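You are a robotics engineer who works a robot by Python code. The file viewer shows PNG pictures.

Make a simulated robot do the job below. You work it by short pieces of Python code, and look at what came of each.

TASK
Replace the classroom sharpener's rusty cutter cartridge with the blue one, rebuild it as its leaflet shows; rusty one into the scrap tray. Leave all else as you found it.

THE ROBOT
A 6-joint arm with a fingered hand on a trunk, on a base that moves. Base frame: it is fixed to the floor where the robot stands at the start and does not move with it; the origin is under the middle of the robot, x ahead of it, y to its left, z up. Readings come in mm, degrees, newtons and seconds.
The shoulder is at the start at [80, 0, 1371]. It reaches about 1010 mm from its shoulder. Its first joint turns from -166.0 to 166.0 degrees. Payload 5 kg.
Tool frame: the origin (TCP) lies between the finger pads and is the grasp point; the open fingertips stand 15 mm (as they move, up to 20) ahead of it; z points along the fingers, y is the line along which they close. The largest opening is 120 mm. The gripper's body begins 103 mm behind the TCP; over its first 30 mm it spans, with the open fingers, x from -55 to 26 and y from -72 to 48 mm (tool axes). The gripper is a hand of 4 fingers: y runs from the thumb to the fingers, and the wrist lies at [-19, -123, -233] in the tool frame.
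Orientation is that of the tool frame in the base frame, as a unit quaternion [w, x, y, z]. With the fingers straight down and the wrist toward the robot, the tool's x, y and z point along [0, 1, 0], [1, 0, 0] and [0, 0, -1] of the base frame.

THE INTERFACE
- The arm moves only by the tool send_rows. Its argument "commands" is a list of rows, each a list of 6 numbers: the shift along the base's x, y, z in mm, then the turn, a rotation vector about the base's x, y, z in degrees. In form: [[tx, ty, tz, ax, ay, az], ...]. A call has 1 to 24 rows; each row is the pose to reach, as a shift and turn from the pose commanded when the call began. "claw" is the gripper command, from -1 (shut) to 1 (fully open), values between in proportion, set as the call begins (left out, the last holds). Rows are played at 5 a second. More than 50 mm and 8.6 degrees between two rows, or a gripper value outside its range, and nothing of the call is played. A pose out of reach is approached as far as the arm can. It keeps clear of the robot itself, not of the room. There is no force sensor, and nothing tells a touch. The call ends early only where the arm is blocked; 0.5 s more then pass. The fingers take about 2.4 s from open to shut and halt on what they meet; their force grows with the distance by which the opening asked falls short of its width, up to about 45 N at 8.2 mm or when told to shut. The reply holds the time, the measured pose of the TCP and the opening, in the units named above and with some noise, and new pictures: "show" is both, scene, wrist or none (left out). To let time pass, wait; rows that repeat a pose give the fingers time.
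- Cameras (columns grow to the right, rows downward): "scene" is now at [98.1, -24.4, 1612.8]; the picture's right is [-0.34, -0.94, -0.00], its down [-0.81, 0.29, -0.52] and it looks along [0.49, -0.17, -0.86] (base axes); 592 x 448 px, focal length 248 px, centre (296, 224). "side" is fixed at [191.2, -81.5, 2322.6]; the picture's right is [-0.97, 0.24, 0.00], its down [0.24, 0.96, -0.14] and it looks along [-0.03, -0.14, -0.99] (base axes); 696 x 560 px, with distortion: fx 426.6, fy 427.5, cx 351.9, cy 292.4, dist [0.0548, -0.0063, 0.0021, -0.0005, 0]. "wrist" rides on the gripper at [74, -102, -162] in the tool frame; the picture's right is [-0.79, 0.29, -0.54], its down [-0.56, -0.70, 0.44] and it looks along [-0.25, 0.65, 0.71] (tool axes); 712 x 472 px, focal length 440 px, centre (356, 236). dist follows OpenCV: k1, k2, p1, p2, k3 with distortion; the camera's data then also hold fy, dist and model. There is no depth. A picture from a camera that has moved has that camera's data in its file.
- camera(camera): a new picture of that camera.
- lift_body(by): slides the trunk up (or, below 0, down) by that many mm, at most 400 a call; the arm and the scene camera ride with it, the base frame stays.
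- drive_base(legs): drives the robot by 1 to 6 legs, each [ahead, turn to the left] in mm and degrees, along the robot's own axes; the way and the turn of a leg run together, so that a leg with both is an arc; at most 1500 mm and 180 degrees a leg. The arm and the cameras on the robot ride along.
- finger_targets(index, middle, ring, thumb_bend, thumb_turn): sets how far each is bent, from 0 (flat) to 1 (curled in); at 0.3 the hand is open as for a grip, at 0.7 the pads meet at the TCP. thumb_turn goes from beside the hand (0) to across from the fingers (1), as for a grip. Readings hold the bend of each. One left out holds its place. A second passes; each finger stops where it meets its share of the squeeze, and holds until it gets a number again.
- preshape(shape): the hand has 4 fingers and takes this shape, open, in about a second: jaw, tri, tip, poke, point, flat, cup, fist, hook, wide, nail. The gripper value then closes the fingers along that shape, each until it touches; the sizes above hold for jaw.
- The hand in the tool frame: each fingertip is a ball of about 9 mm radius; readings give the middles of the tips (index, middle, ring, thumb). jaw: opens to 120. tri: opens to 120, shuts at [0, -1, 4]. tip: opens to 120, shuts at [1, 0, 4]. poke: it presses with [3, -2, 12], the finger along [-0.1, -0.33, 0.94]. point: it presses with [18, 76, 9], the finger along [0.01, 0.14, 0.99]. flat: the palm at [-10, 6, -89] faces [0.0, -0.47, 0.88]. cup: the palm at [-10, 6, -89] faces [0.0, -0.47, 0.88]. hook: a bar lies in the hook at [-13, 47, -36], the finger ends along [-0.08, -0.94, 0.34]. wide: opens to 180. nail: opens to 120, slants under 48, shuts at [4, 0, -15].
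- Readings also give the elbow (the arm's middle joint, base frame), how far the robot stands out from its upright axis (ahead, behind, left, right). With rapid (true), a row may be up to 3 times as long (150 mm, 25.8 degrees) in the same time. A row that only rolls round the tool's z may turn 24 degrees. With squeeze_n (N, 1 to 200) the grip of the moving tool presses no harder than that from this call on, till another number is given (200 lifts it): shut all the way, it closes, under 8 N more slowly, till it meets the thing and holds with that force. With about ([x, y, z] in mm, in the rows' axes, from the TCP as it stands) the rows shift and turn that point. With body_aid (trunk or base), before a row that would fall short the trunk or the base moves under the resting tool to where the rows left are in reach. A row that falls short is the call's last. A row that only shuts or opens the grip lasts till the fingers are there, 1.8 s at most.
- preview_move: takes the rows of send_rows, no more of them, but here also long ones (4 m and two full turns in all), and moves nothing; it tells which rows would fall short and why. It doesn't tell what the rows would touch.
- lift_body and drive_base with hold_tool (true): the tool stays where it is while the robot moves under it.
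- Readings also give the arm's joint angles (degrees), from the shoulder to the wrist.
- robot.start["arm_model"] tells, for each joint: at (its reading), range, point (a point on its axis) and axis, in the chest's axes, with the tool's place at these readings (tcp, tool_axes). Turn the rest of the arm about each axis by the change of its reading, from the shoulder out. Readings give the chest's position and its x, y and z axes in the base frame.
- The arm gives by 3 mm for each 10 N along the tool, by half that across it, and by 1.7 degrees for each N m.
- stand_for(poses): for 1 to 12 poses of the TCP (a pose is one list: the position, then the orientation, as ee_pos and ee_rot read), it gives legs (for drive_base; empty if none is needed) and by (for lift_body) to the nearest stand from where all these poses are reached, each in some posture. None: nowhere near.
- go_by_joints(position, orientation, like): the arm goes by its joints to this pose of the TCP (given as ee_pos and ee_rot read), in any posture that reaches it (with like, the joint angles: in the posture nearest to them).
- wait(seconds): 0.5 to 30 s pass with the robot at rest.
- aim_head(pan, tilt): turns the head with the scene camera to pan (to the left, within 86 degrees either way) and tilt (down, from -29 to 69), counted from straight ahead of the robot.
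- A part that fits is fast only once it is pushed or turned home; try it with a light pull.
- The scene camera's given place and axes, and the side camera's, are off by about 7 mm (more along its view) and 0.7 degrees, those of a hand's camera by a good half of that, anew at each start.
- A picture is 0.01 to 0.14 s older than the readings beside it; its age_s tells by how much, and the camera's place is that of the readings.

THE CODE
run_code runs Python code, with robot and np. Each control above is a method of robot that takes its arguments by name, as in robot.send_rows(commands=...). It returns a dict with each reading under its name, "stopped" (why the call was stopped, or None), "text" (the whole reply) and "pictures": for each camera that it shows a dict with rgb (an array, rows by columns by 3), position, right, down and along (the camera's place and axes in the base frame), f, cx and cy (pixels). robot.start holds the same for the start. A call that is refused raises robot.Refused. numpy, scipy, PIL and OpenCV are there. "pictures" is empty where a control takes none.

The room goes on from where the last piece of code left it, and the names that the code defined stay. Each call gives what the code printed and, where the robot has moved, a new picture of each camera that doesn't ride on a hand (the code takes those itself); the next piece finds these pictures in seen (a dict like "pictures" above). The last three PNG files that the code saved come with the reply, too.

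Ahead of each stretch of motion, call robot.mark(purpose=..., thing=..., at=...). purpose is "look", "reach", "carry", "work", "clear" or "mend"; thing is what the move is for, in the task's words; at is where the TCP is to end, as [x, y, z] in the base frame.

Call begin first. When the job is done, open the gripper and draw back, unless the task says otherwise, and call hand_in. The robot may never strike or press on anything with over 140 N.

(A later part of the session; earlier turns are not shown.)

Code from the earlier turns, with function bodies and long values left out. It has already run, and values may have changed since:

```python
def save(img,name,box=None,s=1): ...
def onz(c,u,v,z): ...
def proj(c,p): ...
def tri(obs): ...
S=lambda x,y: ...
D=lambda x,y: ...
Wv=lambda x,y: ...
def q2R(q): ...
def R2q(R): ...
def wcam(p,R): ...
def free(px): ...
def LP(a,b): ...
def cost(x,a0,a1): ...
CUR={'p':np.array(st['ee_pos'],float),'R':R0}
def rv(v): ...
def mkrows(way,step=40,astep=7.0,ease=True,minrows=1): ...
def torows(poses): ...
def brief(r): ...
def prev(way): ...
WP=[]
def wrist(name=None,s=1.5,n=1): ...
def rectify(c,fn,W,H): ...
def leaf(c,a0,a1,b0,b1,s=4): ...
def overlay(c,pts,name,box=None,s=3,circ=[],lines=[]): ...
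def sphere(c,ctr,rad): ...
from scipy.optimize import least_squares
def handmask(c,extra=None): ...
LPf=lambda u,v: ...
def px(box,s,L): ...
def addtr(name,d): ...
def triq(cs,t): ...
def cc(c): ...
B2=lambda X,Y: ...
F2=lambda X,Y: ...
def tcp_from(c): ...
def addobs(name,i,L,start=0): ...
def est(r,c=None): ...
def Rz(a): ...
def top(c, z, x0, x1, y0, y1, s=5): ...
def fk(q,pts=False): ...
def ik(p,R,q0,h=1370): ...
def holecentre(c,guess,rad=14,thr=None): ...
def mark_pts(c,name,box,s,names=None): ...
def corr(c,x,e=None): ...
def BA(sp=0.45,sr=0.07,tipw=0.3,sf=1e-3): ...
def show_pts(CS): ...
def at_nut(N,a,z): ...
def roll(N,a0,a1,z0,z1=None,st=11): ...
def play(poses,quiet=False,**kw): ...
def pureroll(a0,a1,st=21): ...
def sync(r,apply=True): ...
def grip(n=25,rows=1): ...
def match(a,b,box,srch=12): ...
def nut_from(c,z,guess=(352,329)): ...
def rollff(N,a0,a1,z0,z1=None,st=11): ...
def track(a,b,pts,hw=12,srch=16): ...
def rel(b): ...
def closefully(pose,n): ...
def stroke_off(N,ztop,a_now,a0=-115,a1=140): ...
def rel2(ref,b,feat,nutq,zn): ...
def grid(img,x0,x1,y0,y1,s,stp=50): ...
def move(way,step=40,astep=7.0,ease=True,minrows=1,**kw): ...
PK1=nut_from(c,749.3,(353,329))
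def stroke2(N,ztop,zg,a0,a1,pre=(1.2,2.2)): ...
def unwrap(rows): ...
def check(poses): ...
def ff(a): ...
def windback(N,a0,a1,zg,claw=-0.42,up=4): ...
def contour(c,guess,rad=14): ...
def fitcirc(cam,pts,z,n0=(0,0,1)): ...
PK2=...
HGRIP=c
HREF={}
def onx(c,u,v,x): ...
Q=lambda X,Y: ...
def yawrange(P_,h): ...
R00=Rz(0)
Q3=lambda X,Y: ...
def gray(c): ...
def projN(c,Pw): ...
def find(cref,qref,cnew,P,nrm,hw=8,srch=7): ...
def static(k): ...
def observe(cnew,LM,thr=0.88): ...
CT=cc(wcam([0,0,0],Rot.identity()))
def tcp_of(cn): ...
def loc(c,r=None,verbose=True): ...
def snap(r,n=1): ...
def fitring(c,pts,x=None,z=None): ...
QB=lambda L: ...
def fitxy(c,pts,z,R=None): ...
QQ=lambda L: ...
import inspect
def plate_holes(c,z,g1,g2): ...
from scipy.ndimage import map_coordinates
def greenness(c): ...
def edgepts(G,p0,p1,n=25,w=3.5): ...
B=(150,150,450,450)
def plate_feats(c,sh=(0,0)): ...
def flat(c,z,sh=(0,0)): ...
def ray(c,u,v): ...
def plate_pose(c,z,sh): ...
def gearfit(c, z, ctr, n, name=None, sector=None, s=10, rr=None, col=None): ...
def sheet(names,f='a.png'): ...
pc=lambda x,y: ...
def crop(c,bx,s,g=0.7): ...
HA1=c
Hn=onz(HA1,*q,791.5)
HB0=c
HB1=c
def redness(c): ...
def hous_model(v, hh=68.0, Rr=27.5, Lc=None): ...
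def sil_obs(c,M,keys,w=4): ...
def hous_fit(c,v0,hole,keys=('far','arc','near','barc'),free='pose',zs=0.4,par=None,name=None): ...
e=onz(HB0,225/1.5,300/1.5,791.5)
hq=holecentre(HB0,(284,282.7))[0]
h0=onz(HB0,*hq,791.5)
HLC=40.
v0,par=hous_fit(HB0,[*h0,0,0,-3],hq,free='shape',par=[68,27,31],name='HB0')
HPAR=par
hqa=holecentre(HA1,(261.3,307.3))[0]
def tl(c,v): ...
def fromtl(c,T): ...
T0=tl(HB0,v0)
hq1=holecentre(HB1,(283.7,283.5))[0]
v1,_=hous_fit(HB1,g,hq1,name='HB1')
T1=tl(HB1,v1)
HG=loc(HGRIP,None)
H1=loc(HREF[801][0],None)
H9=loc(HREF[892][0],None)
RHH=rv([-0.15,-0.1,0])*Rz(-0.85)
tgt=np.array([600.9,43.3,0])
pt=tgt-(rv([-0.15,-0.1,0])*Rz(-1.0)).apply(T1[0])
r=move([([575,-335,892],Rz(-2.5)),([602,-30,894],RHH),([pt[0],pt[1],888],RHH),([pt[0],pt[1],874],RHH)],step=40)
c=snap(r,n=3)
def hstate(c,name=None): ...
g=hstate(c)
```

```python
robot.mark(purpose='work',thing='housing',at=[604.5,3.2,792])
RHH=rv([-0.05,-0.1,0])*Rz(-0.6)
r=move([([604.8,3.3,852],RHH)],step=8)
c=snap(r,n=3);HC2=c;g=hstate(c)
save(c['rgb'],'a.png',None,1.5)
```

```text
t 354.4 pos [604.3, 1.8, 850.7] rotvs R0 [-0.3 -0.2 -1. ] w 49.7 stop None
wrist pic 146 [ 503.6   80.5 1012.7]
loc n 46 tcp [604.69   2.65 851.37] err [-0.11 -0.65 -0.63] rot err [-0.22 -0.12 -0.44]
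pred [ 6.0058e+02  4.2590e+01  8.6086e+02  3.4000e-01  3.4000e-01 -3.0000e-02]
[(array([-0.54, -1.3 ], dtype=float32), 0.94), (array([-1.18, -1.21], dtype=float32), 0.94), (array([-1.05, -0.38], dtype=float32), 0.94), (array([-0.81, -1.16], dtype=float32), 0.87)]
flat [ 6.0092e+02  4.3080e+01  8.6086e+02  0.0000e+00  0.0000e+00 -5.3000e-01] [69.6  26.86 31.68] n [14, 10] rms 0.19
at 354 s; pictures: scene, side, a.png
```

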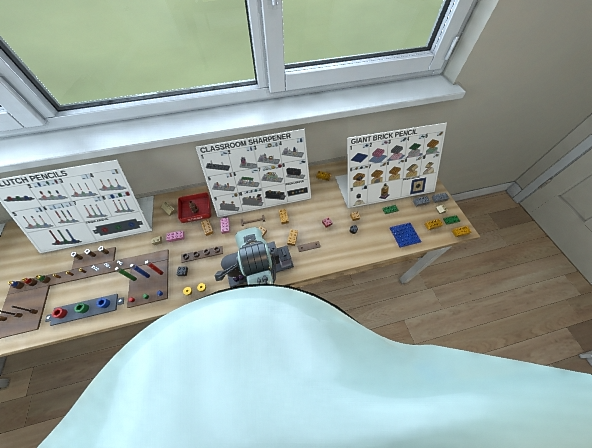

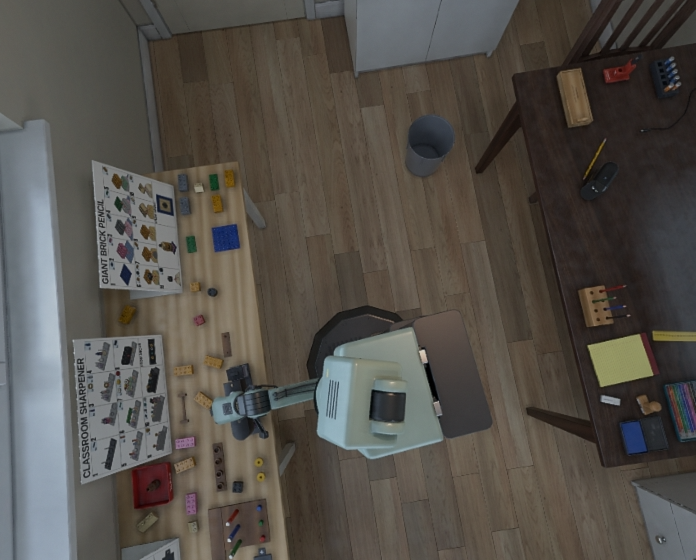

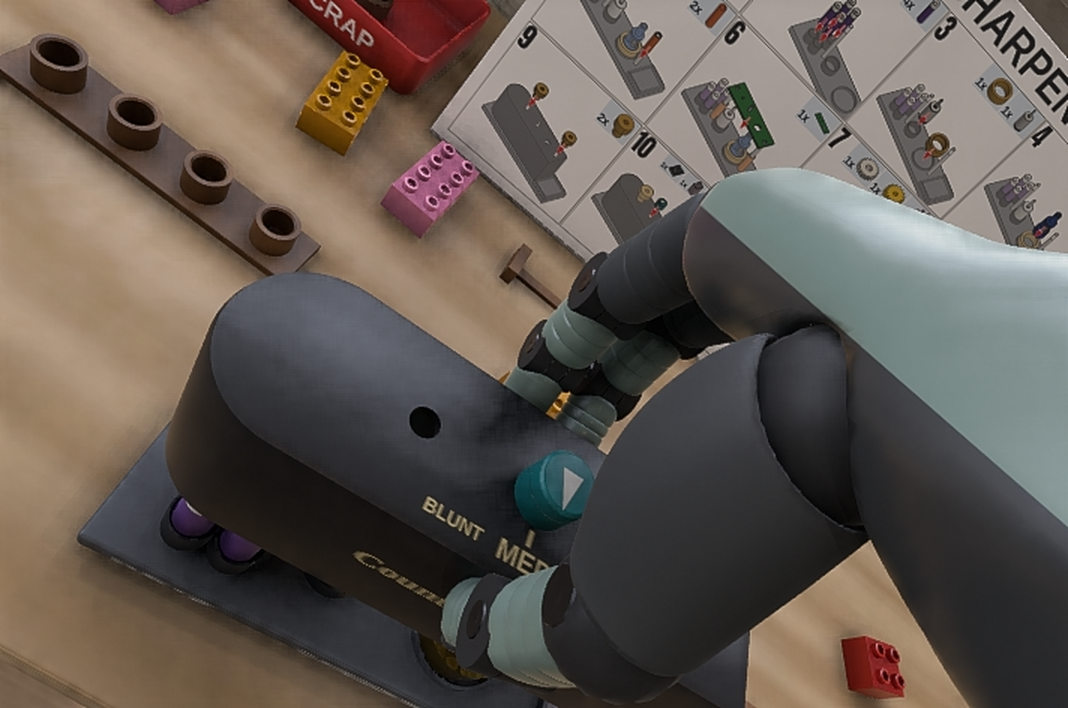

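```python
RHH=rv([-0.05,-0.1,0])*Rz(-0.4)
r=move([([604.6,3.8,838],RHH)],step=5)
c=snap(r,n=2);HC3=c;g=hstate(c)
mm=[match(HC2,c,b,6) for b in [(272,271,296,295),(279,329,322,361),(370,307,390,344)]];print(mm)
if all(m is not None and np.abs(m[0]).max()<0.8 for m in mm) and c['tcp'][2]<839.3:
    r=move([([604.6,3.8,809.5],RHH)],step=8)
    c=snap(r,n=3);HC4=c;g=hstate(c)
save(c['rgb'],'a.png',None,1.5)
```

```text
t 355.6 pos [604.6, 2.7, 838.3] rotvs R0 [-0.2 -0.2 -0.5] w 49.5 stop None
wrist pic 147 [502.9  78.8 999.1]
loc n 44 tcp [604.51   2.74 838.05] err [-0.09 -1.06  0.05] rot err [-0.22 -0.09 -0.12]
pred [6.0003e+02 4.2640e+01 8.4754e+02 3.4000e-01 3.8000e-01 4.9000e-01]
[(array([-0.26, -0.49], dtype=float32), 0.93), (array([-0.89, -0.74], dtype=float32), 0.95), (array([-0.73, -0.09], dtype=float32), 0.94), (array([-1.05, -0.85], dtype=float32), 0.89)]
flat [6.0011e+02 4.2900e+01 8.4754e+02 0.0000e+00 0.0000e+00 4.2000e-01] [69.6  26.86 31.68] n [14, 11] rms 0.2
[(array([0.18, 0.77], dtype=float32), 0.97), (array([0.7 , 0.82], dtype=float32), 0.93), (array([0.35, 0.3 ], dtype=float32), 0.97)]
at 356 s; pictures: scene, side, a.png
```

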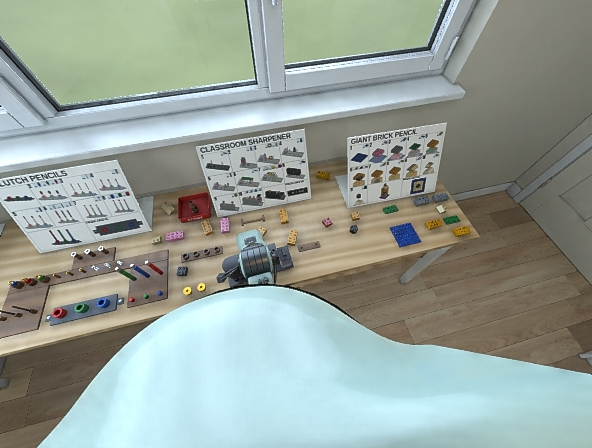

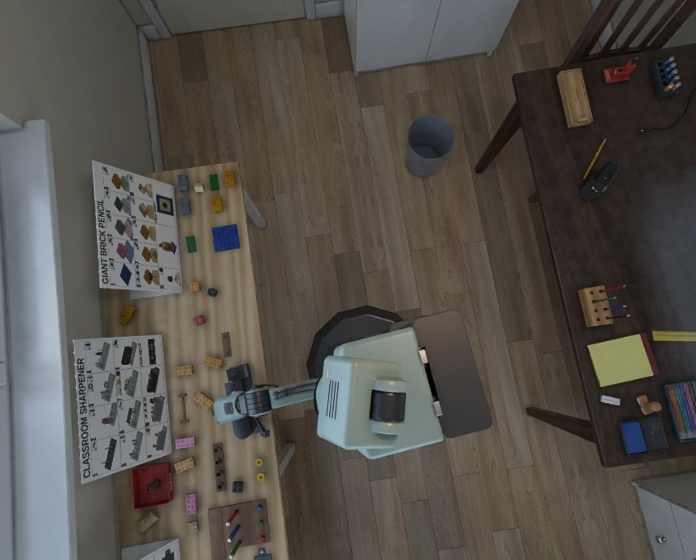

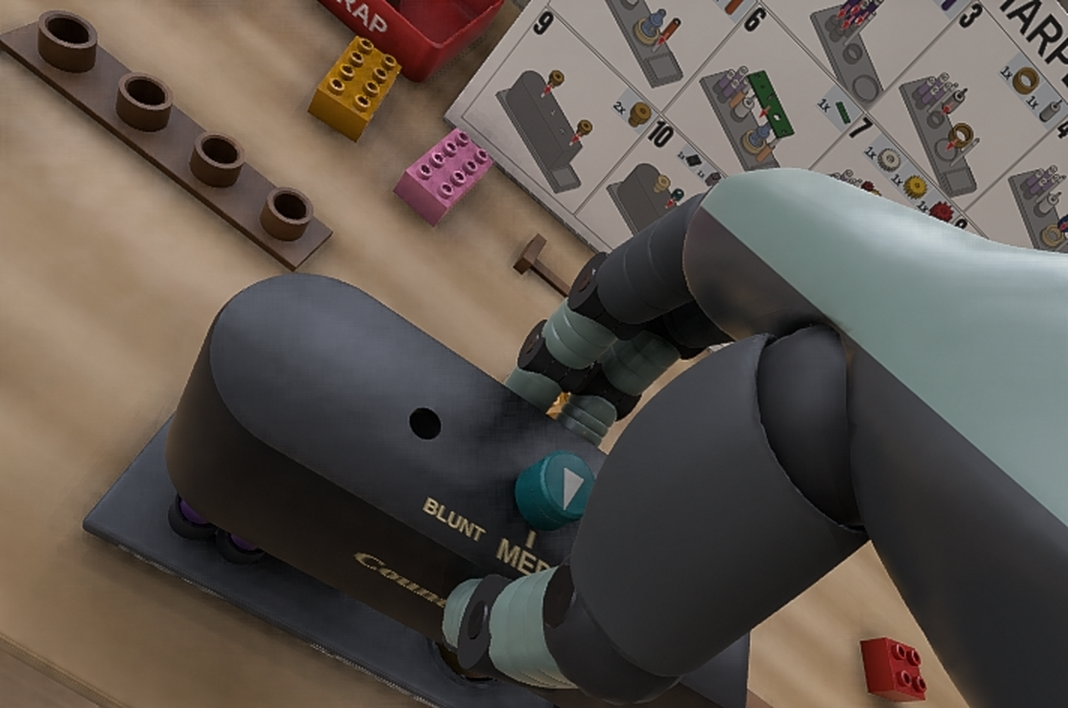

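```python
RHH=rv([-0.05,-0.1,0])*Rz(-0.75)
r=move([([604.7,4.1,809.5],RHH)],step=8)
c=snap(r,n=3);HC4=c;g=hstate(c)
q=holecentre(c,(283.5,282.5))[0];print(onz(c,*q,g[2]))
overlay(c,[],'a.png',(220,230,360,330),6,circ=[((601.5,42.8,814),3.2)])
```

```text
t 357.0 pos [604.6, 3.6, 809.4] rotvs R0 [-0.3  0.  -1. ] w 49.5 stop None
wrist pic 148 [504.1  79.8 970.4]
loc n 56 tcp [604.7    3.64 809.27] err [-0.   -0.46 -0.23] rot err [-0.18  0.02 -0.25]
pred [6.0058e+02 4.3570e+01 8.1880e+02 3.8000e-01 4.8000e-01 1.0000e-02]
[None, (array([-0.86, -0.71], dtype=float32), 0.94), (array([-0.6 , -0.06], dtype=float32), 0.92), (array([-1.05, -0.85], dtype=float32), 0.86)]
flat [ 6.006e+02  4.379e+01  8.188e+02  0.000e+00  0.000e+00 -8.000e-02] [69.6  26.86 31.68] n [14, 12] rms 0.21
[598.76225589  43.5801466  818.7981742 ]
at 357 s; pictures: scene, side, a.png
```

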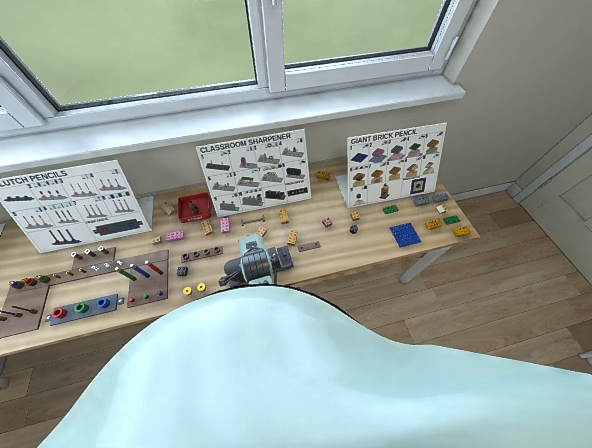

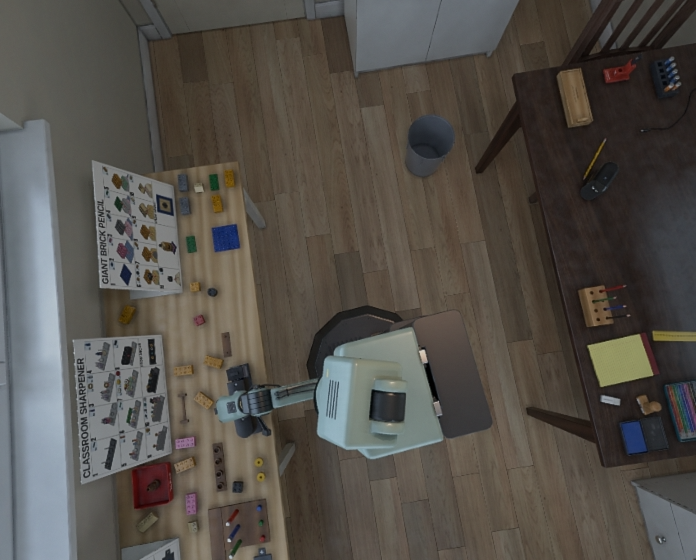

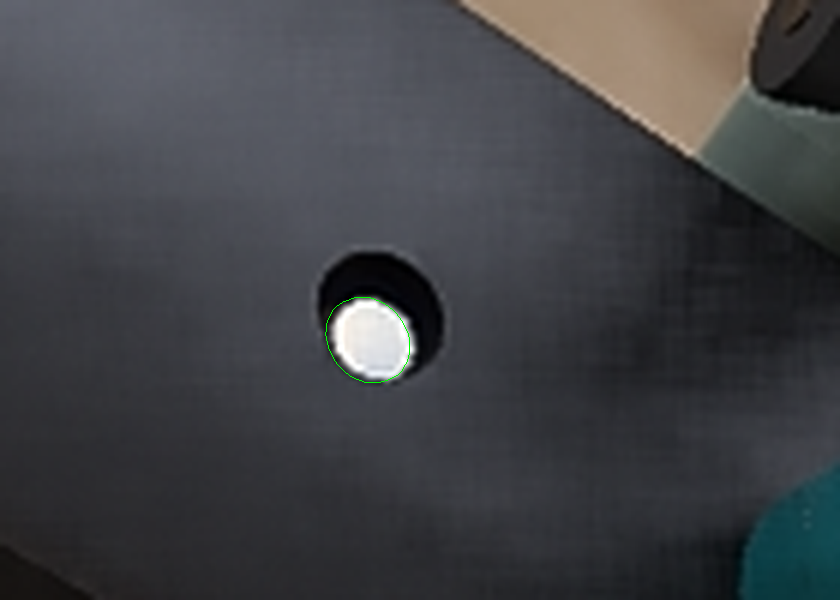

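```python
r=move([([604.7,3.7,801],RHH)],step=3.5)
c=snap(r,n=2);HC5=c;g=hstate(c)
mm=[match(HC4,c,b,6) for b in [(279,329,322,361),(370,307,390,344),(233,363,287,401)]];print(mm)
if all(m is not None and np.abs(m[0]).max()<1.0 for m in mm) and c['tcp'][2]<802.3:
    r=move([([604.6,3.7,791.3],RHH)],step=3.5)
    c=snap(r,n=3);HC6=c;g=hstate(c);hous_fit(c,[601,43,803,0,0,0],None,keys=('far','arc'),free='flat',name='seated?')
save(c['rgb'],'a.png',None,1.5);save(HG['rgb'],'b.png',None,1.5)
```

```text
t 358.0 pos [604.2, 3.7, 801.6] rotvs R0 [-0.3  0.  -1. ] w 49.5 stop None
wrist pic 149 [505.3  79.8 962.4]
loc n 55 tcp [605.25   3.11 801.39] err [ 0.55 -0.59  0.39] rot err [-0.25  0.03 -0.31]
pred [ 6.0118e+02  4.3050e+01  8.1087e+02  3.1000e-01  4.9000e-01 -5.0000e-02]
[None, (array([-0.97, -0.  ], dtype=float32), 1.0), (array([-0.81,  0.21], dtype=float32), 0.95), (array([-0.47,  0.05], dtype=float32), 0.86)]
flat [6.0091e+02 4.3220e+01 8.1087e+02 0.0000e+00 0.0000e+00 6.0000e-02] [69.6  26.86 31.68] n [14, 12] rms 0.23
[(array([-0.1 ,  0.71], dtype=float32), 0.94), (array([-0.12,  0.33], dtype=float32), 0.98), (array([-0.8 ,  0.12], dtype=float32), 0.91)]
t 359.1 pos [603.9, 3.8, 793.2] rotvs R0 [-0.3 -0.3 -1.1] w 49.4 stop None
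wrist pic 150 [503.5  80.  952.8]
loc n 52 tcp [604.85   3.34 793.01] err [ 0.25 -0.36  1.71] rot err [-0.24 -0.27 -0.33]
pred [ 6.0074e+02  4.3280e+01  8.0248e+02  3.2000e-01  1.9000e-01 -7.0000e-02]
[None, (array([-0.06, -0.14], dtype=float32), 0.98), (array([0.02, 0.08], dtype=float32), 0.96), (array([ 0.02, -0.09], dtype=float32), 0.87)]
flat [ 6.0095e+02  4.3420e+01  8.0248e+02  0.0000e+00  0.0000e+00 -2.1000e-01] [69.6  26.86 31.68] n [14, 12] rms 0.18
seated? [ 6.0053e+02  4.3370e+01  8.0300e+02  0.0000e+00  0.0000e+00 -2.2000e-01] [69.6  26.86 31.68] n [14, 12] rms 0.18
at 359 s; pictures: scene, side, a.png, b.png
```

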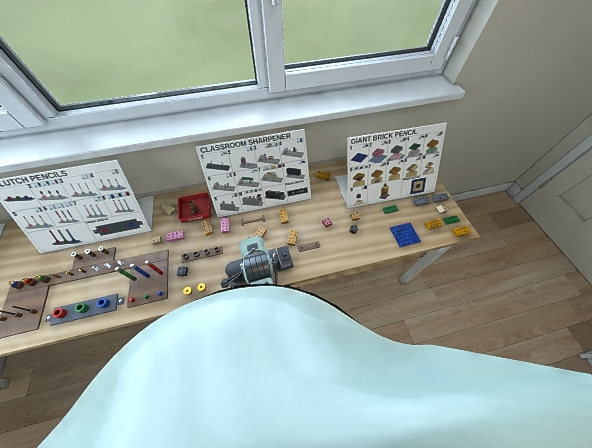

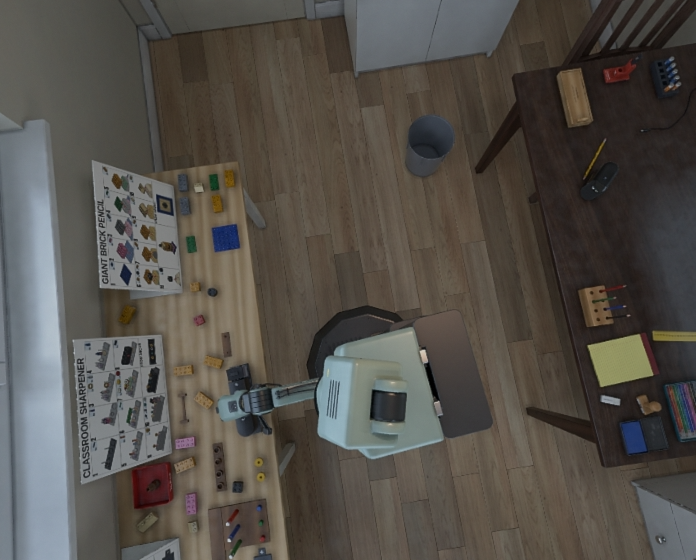

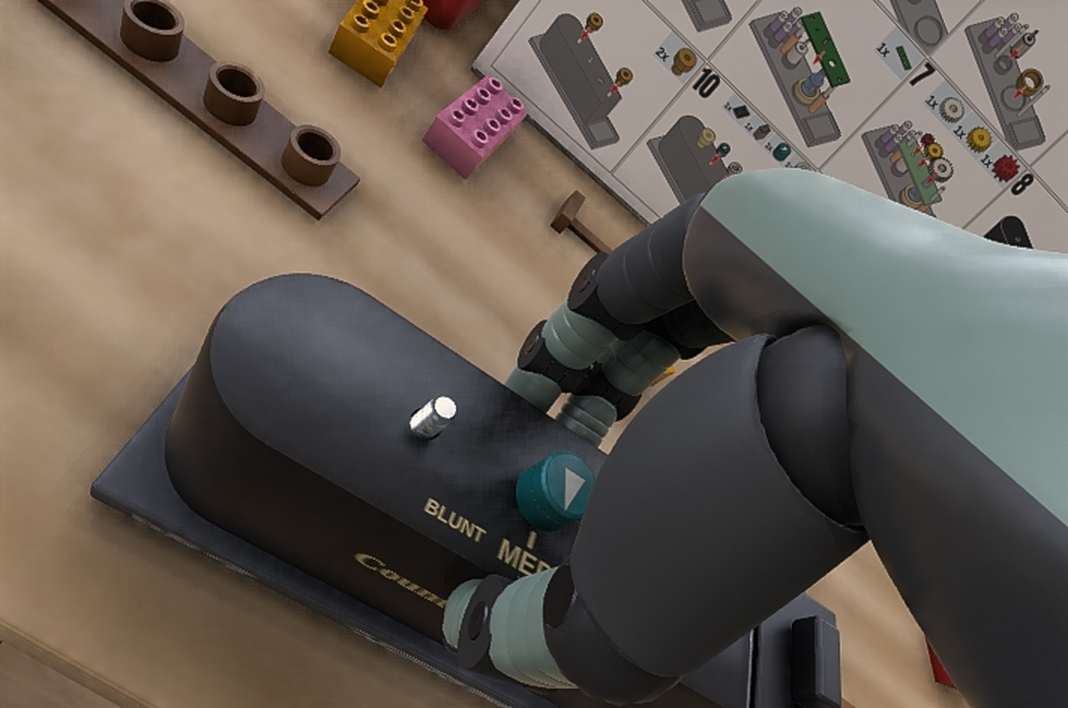

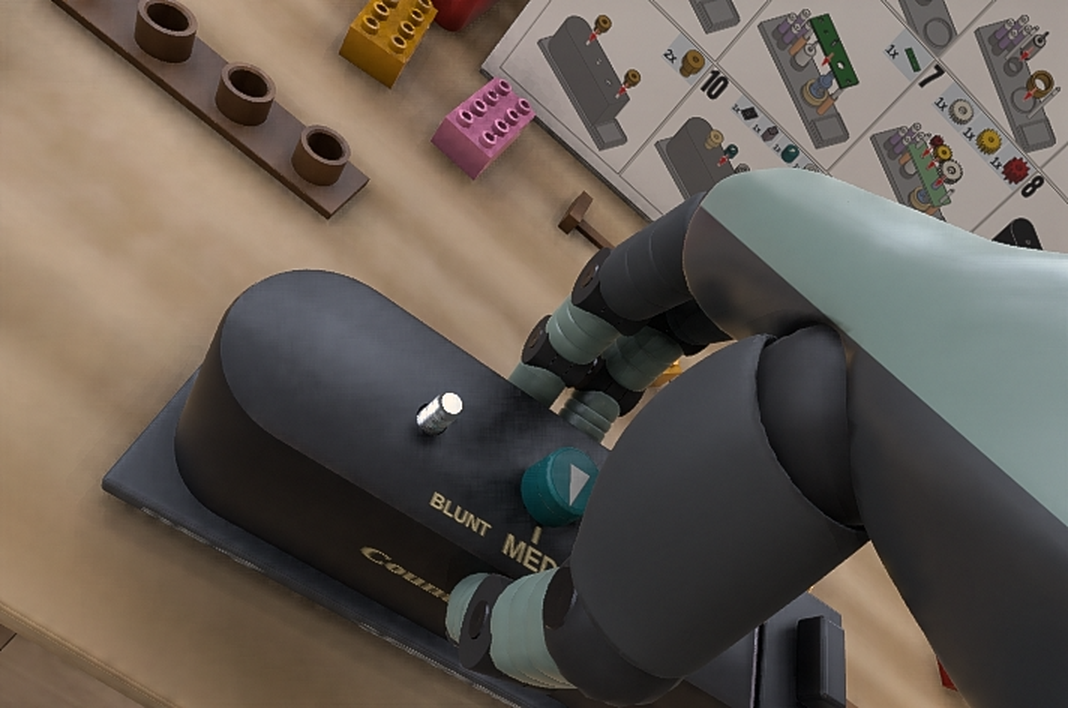

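```python
robot.mark(purpose='clear',thing='housing',at=[604.6,3.7,940])
r=play([(CUR['p']+[0,0,1.2],RHH)],claw=0.3)
print(r['fingertips'],r['gripper_width'])
if r['gripper_width']<66:
    r=robot.wait(seconds=0.5);print(r['gripper_width'])
r=robot.lift_body(by=148);print(r['text'][:300],r['chest position'])
CUR['p']=CUR['p']+[0,0,148];sync(r)
c=snap(r,n=3);HE=c
save(c['rgb'],'a.png',None,1.5)
```

```text
t 359.8 pos [604.9, 3.1, 793.0] rotvs R0 [-0.3 -0.3 -1.1] w 54.0 stop None
[[11.4, 35.8, 4.5], [-11.1, 34.6, 5.2], [-33.1, -5.1, -76.6], [0.0, -40.0, 3.6]] 54.0
74.4
time_s: 362.7
ee_pos: [603.5, 3.3, 939.8]
ee_rot: [0.004, 0.714, 0.7, 0.0]
gripper_width: 76.9
shape: tri
bend: [0.44, 0.44, 0.95, 0.45, 0.99]
fingertips: [[12.1, 47.5, 5.4], [-10.4, 47.3, 4.8], [-32.4, -8.7, -65.3], [0.4, -48.8, 3.1]]
joint angles: [2.5, -15.2, 0.0, 118.2, 0.8, -65.8, -1.8]
elbow:  [129.9, -0.3, 1536.9]
sync [604.36   2.84 940.45] was [604.6   3.7 940.5] spread [0.36 0.19 0.24]
wrist pic 151 [ 503.7   80.6 1100.8]
loc n 32 tcp [604.09   3.4  939.53] err [-0.27  0.56 -0.92] rot err [-0.29 -0.05 -0.32]
at 363 s; pictures: scene, side, a.png
```

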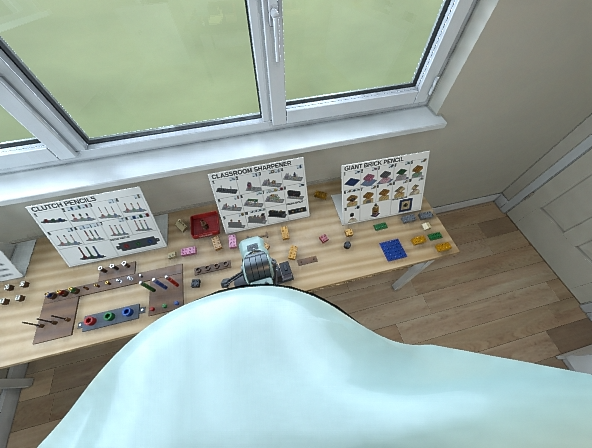

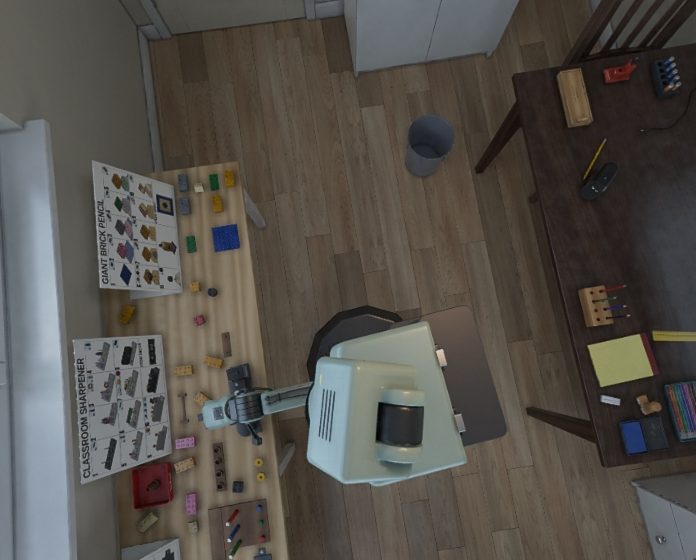

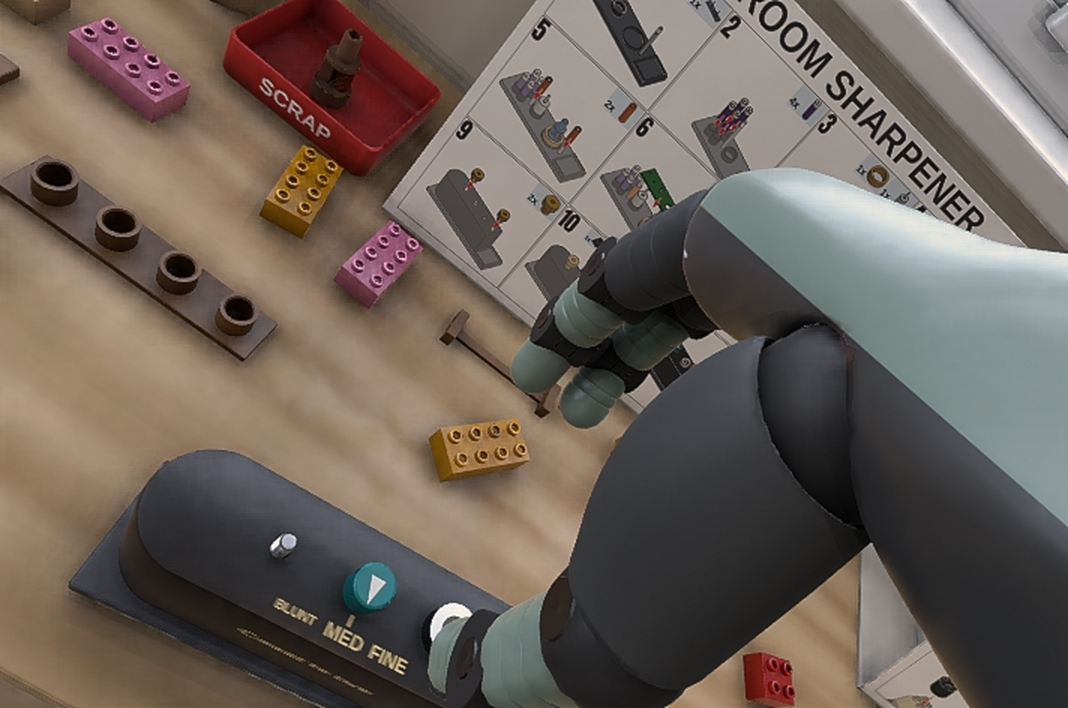

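```python
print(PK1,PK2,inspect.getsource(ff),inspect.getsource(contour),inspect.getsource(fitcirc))
robot.mark(purpose='reach',thing='thumb nut',at=[594.7,203.9,748.5])
r=move([([596,170,850],R00),([594.7,203.9,800],R00),([594.7,203.9,775],R00)],step=35,claw=-0.3)
c=snap(r,n=3);NA1=c
q,a=holecentre(c,proj(c,[594.7,203.9,749.3]));N1=onz(c,*q,749.3);print(q,a,N1,c['tcp']-N1)
q,a=holecentre(c,proj(c,[598.1,253.8,749.3]));N2=onz(c,*q,749.3);print(q,a,N2)
overlay(c,[],'a.png',B,3,circ=[(N1,13.7),(N2,13.7)])
```

```text
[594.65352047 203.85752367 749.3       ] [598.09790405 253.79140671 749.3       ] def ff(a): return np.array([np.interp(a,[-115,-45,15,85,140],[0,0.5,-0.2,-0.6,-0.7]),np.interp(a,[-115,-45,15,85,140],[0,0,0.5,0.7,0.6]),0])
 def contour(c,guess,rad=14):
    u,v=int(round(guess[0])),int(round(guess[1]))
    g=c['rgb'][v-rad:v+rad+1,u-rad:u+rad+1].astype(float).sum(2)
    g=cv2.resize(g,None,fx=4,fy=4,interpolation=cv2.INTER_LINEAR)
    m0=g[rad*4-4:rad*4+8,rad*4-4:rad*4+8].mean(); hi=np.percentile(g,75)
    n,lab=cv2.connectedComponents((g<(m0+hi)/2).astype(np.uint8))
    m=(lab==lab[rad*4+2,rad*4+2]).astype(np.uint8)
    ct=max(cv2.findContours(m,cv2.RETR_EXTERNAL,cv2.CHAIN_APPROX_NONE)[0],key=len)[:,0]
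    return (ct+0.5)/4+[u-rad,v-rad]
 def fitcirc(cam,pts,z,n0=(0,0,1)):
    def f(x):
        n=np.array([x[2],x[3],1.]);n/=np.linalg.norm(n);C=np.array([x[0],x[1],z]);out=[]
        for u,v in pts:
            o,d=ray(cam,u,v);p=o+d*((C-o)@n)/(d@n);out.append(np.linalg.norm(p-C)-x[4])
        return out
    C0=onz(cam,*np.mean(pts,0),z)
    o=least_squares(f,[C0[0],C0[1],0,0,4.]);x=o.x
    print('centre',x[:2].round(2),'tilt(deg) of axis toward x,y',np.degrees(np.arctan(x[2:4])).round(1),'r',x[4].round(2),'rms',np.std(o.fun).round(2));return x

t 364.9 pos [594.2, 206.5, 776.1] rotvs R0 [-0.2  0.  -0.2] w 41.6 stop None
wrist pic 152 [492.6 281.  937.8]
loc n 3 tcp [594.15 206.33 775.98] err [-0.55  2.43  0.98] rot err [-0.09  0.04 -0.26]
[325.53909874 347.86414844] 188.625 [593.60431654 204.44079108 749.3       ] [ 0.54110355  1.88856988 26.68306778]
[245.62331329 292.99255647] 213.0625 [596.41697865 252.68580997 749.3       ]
at 365 s; pictures: scene, side, a.png
```

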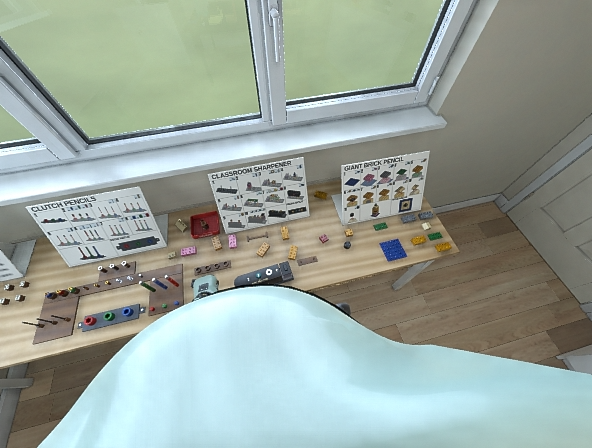

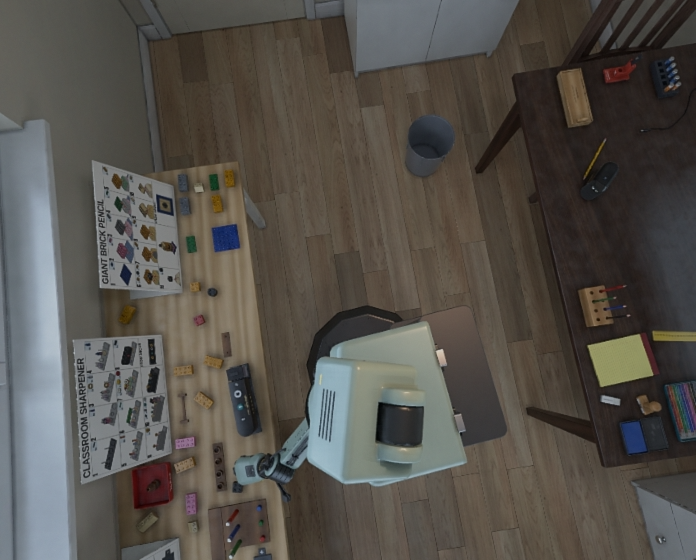

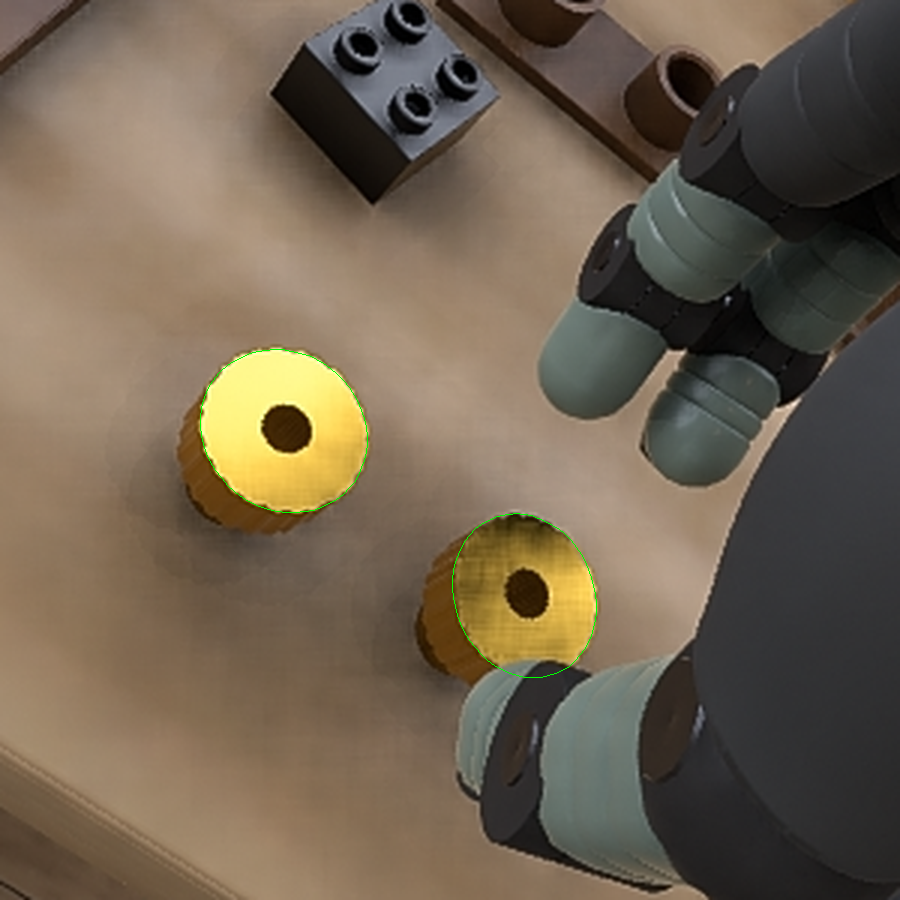

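```python
r=move([([594.0,203.0,747.3],R00)],step=10)
c=snap(r,n=2);q,a=holecentre(c,proj(c,N1));Nn=onz(c,*q,749.3);d=c['tcp']-Nn;print(q,a,'tcp-nut',d)
assert np.linalg.norm(d[:2])<2.0
r=play([(CUR['p'].copy(),CUR['R'])],claw=-1,squeeze_n=25)
c=snap(r,n=3);NB0=c;q,a=holecentre(c,proj(c,N1));Nn=onz(c,*q,749.3);NT0=c['R'].inv().apply(Nn-c['tcp']);print(q,a,'in tool',NT0,r['fingertips'])
fitcirc(CT,contour(c,q),NT0[2])
robot.mark(purpose='carry',thing='thumb nut',at=[601.3,-76.3,842])
r=move([([594.0,203.0,762],R00),([596,190,800],R00)],step=18)
c=snap(r,n=3);NB1=c;q1,a=holecentre(c,q);print(q1,a,r['fingertips']);fitcirc(CT,contour(c,q1),NT0[2])
bx=(300,285,400,375)
save(np.concatenate([crop(NB0,bx,7,1),crop(NB1,bx,7,1)],1),'a.png')
```

```text
t 366.0 pos [593.2, 203.8, 748.3] rotvs R0 [-0.2  0.  -0.2] w 41.6 stop None
wrist pic 153 [492.8 279.1 909.5]
loc n 5 tcp [593.69 203.75 747.95] err [-0.31  0.75  0.65] rot err [-0.13  0.04 -0.26]
[350.6269084  325.93884455] 270.1875 tcp-nut [-0.43555324 -1.544802   -1.34811109]
t 367.7 pos [593.3, 203.8, 748.5] rotvs R0 [-0.2  0.  -0.2] w 15.5 stop None
wrist pic 154 [492.9 279.1 909.7]
loc n 4 tcp [593.87 203.84 748.16] err [-0.13  0.84  0.86] rot err [-0.12  0.03 -0.29]
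[353.05004223 331.88478322] 222.0 in tool [-0.65458356 -1.39427755 -1.14266642] [[12.0, 14.1, 5.2], [-11.0, 15.8, 6.0], [-33.4, -7.9, -71.3], [0.3, -20.5, 3.2]]
centre [ 0.47 -1.41] tilt(deg) of axis toward x,y [-21.2  31.4] r 4.59 rms 1.08
t 369.2 pos [595.2, 193.5, 799.9] rotvs R0 [-0.2  0.  -0.2] w 9.1 stop None
wrist pic 155 [492.9 267.2 960.3]
loc n 4 tcp [594.67 192.66 799.1 ] err [-1.33  2.66 -0.9 ] rot err [-0.06  0.02 -0.39]
[350.73839531 330.21499875] 500.875 [[11.0, 7.0, 2.9], [-12.3, 6.6, 1.2], [-34.1, -7.1, -73.8], [0.9, -6.3, -0.8]]
centre [ 0.65 -2.28] tilt(deg) of axis toward x,y [53.5 54.3] r 7.61 rms 1.31
at 369 s; pictures: scene, side, a.png
```

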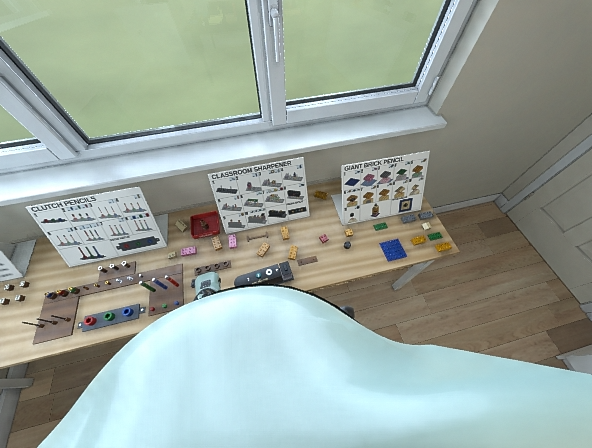

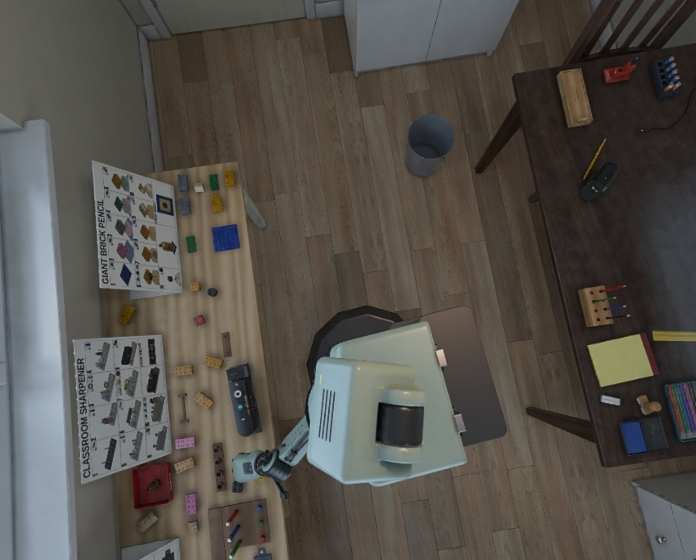

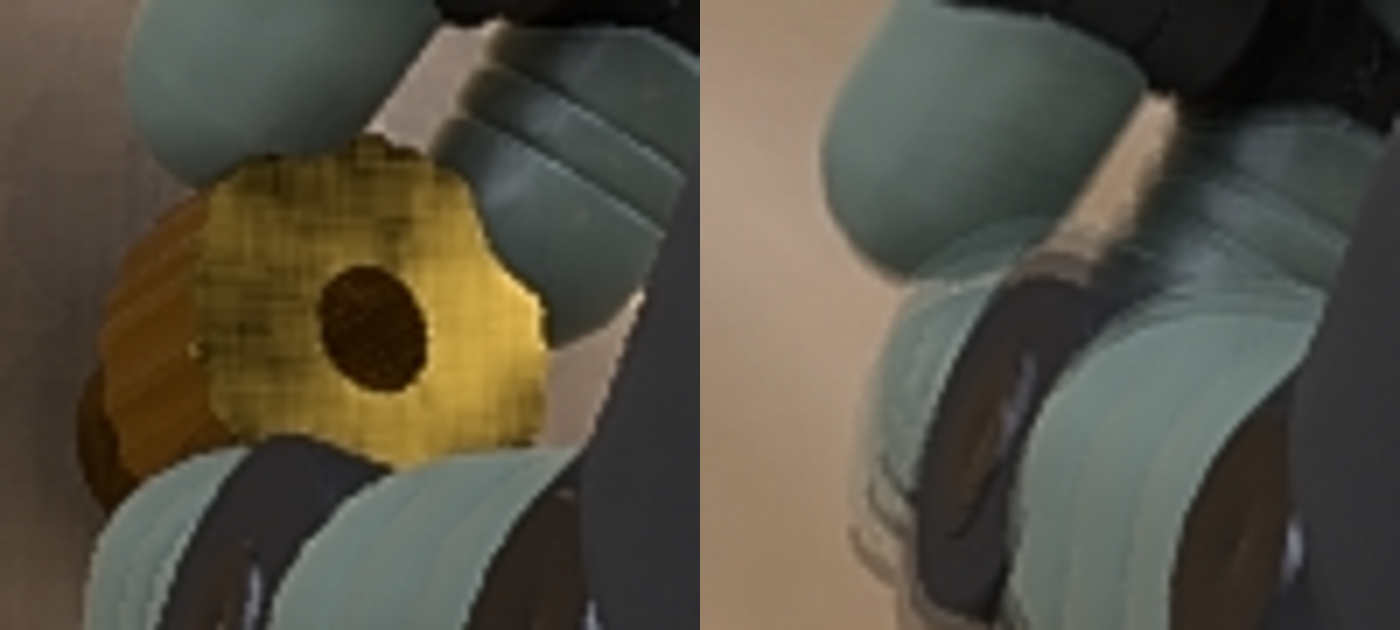

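```python
c=wrist('a.png',1.6);c=loc(c,None)
s=robot.camera(camera='side')['pictures']['side'];save(s['rgb'],'b.png',(170,380,330,560),6)
s2=robot.camera(camera='scene')['pictures']['scene'];save(s2['rgb'],'c.png',(120,220,320,340),5)
```

```text
wrist pic 156 [492.9 267.2 960.3]
loc n 4 tcp [594.56 192.34 798.72] err [-1.44  2.34 -1.28] rot err [-0.02 -0.02 -0.37]
at 369 s; pictures: a.png, b.png, c.png
```

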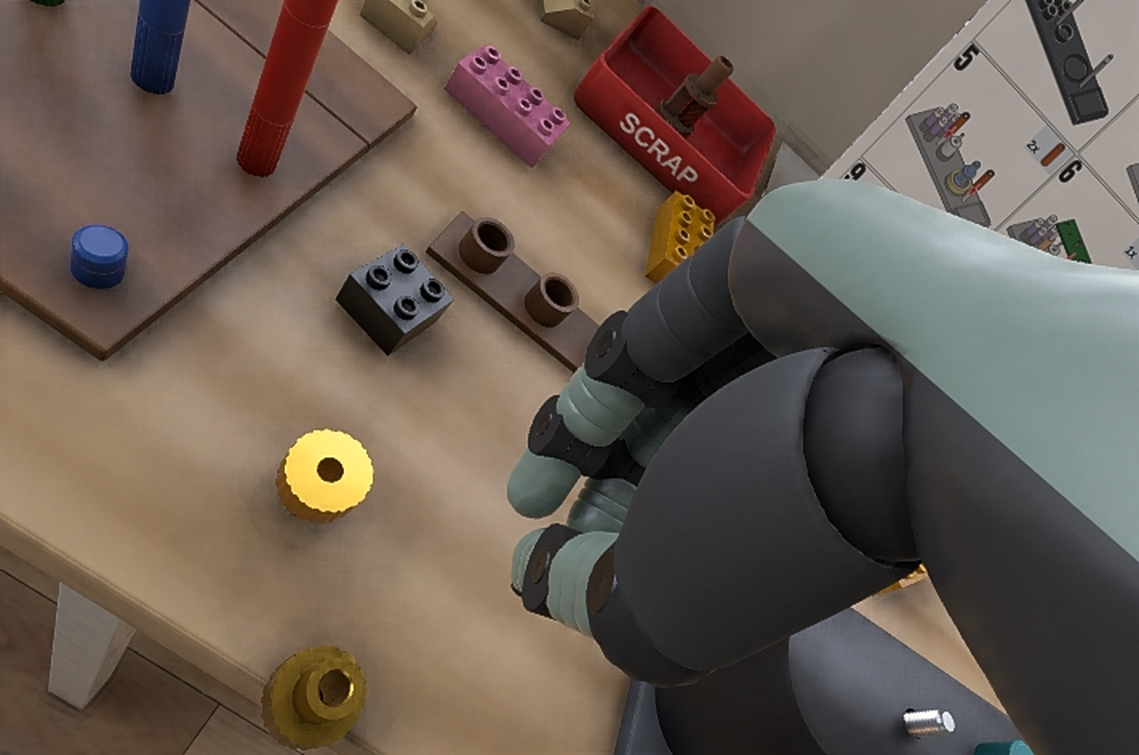

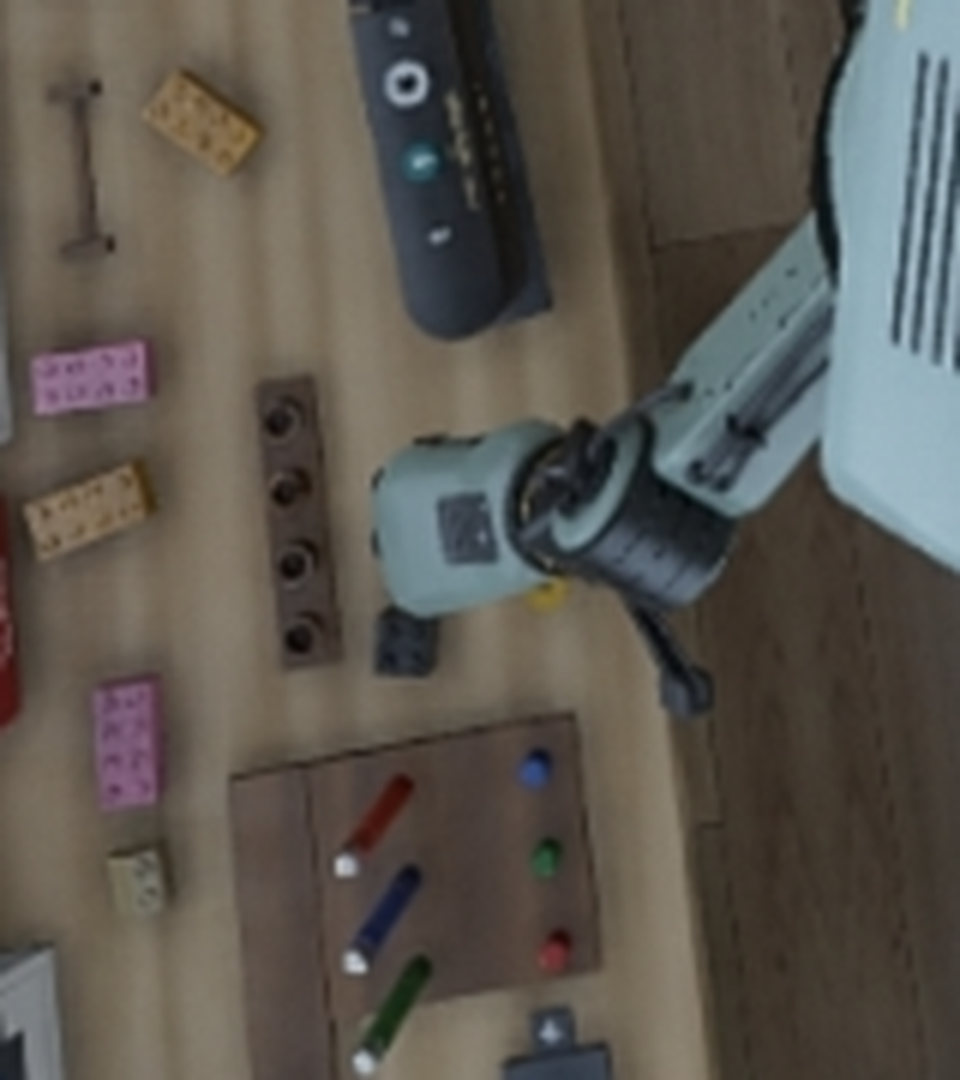

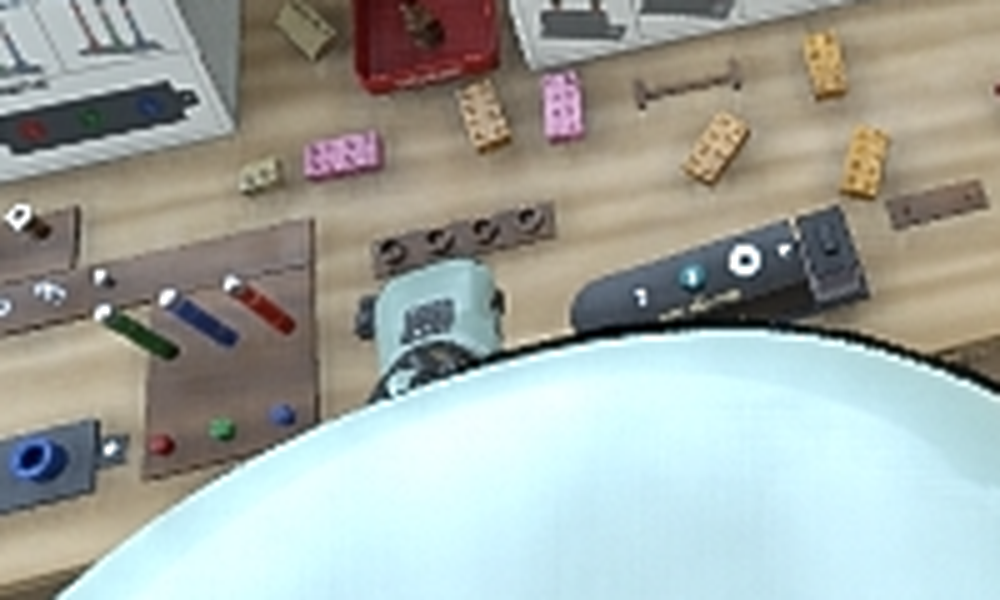

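```python
import time
L=[]
for k in range(3):
    rr=robot.camera(camera='wrist');L.append(rr['pictures']['wrist']);print(rr.get('time_s'),rr['pictures']['wrist']['age_s'])
    time.sleep(0.3)
bx=(120,370,300,472)
ims=[crop(NB1,bx,4,0.8),crop(WP[156],bx,4,0.8),crop(L[0],bx,4,0.8),crop(L[2],bx,4,0.8)]
save(np.concatenate([np.concatenate(ims[:2],1),np.concatenate(ims[2:],1)],0),'a.png')
save(NB1['rgb'],'b.png',None,1.5)
```

```text
None 0.04
None 0.04
None 0.04
at 369 s; pictures: a.png, b.png
```

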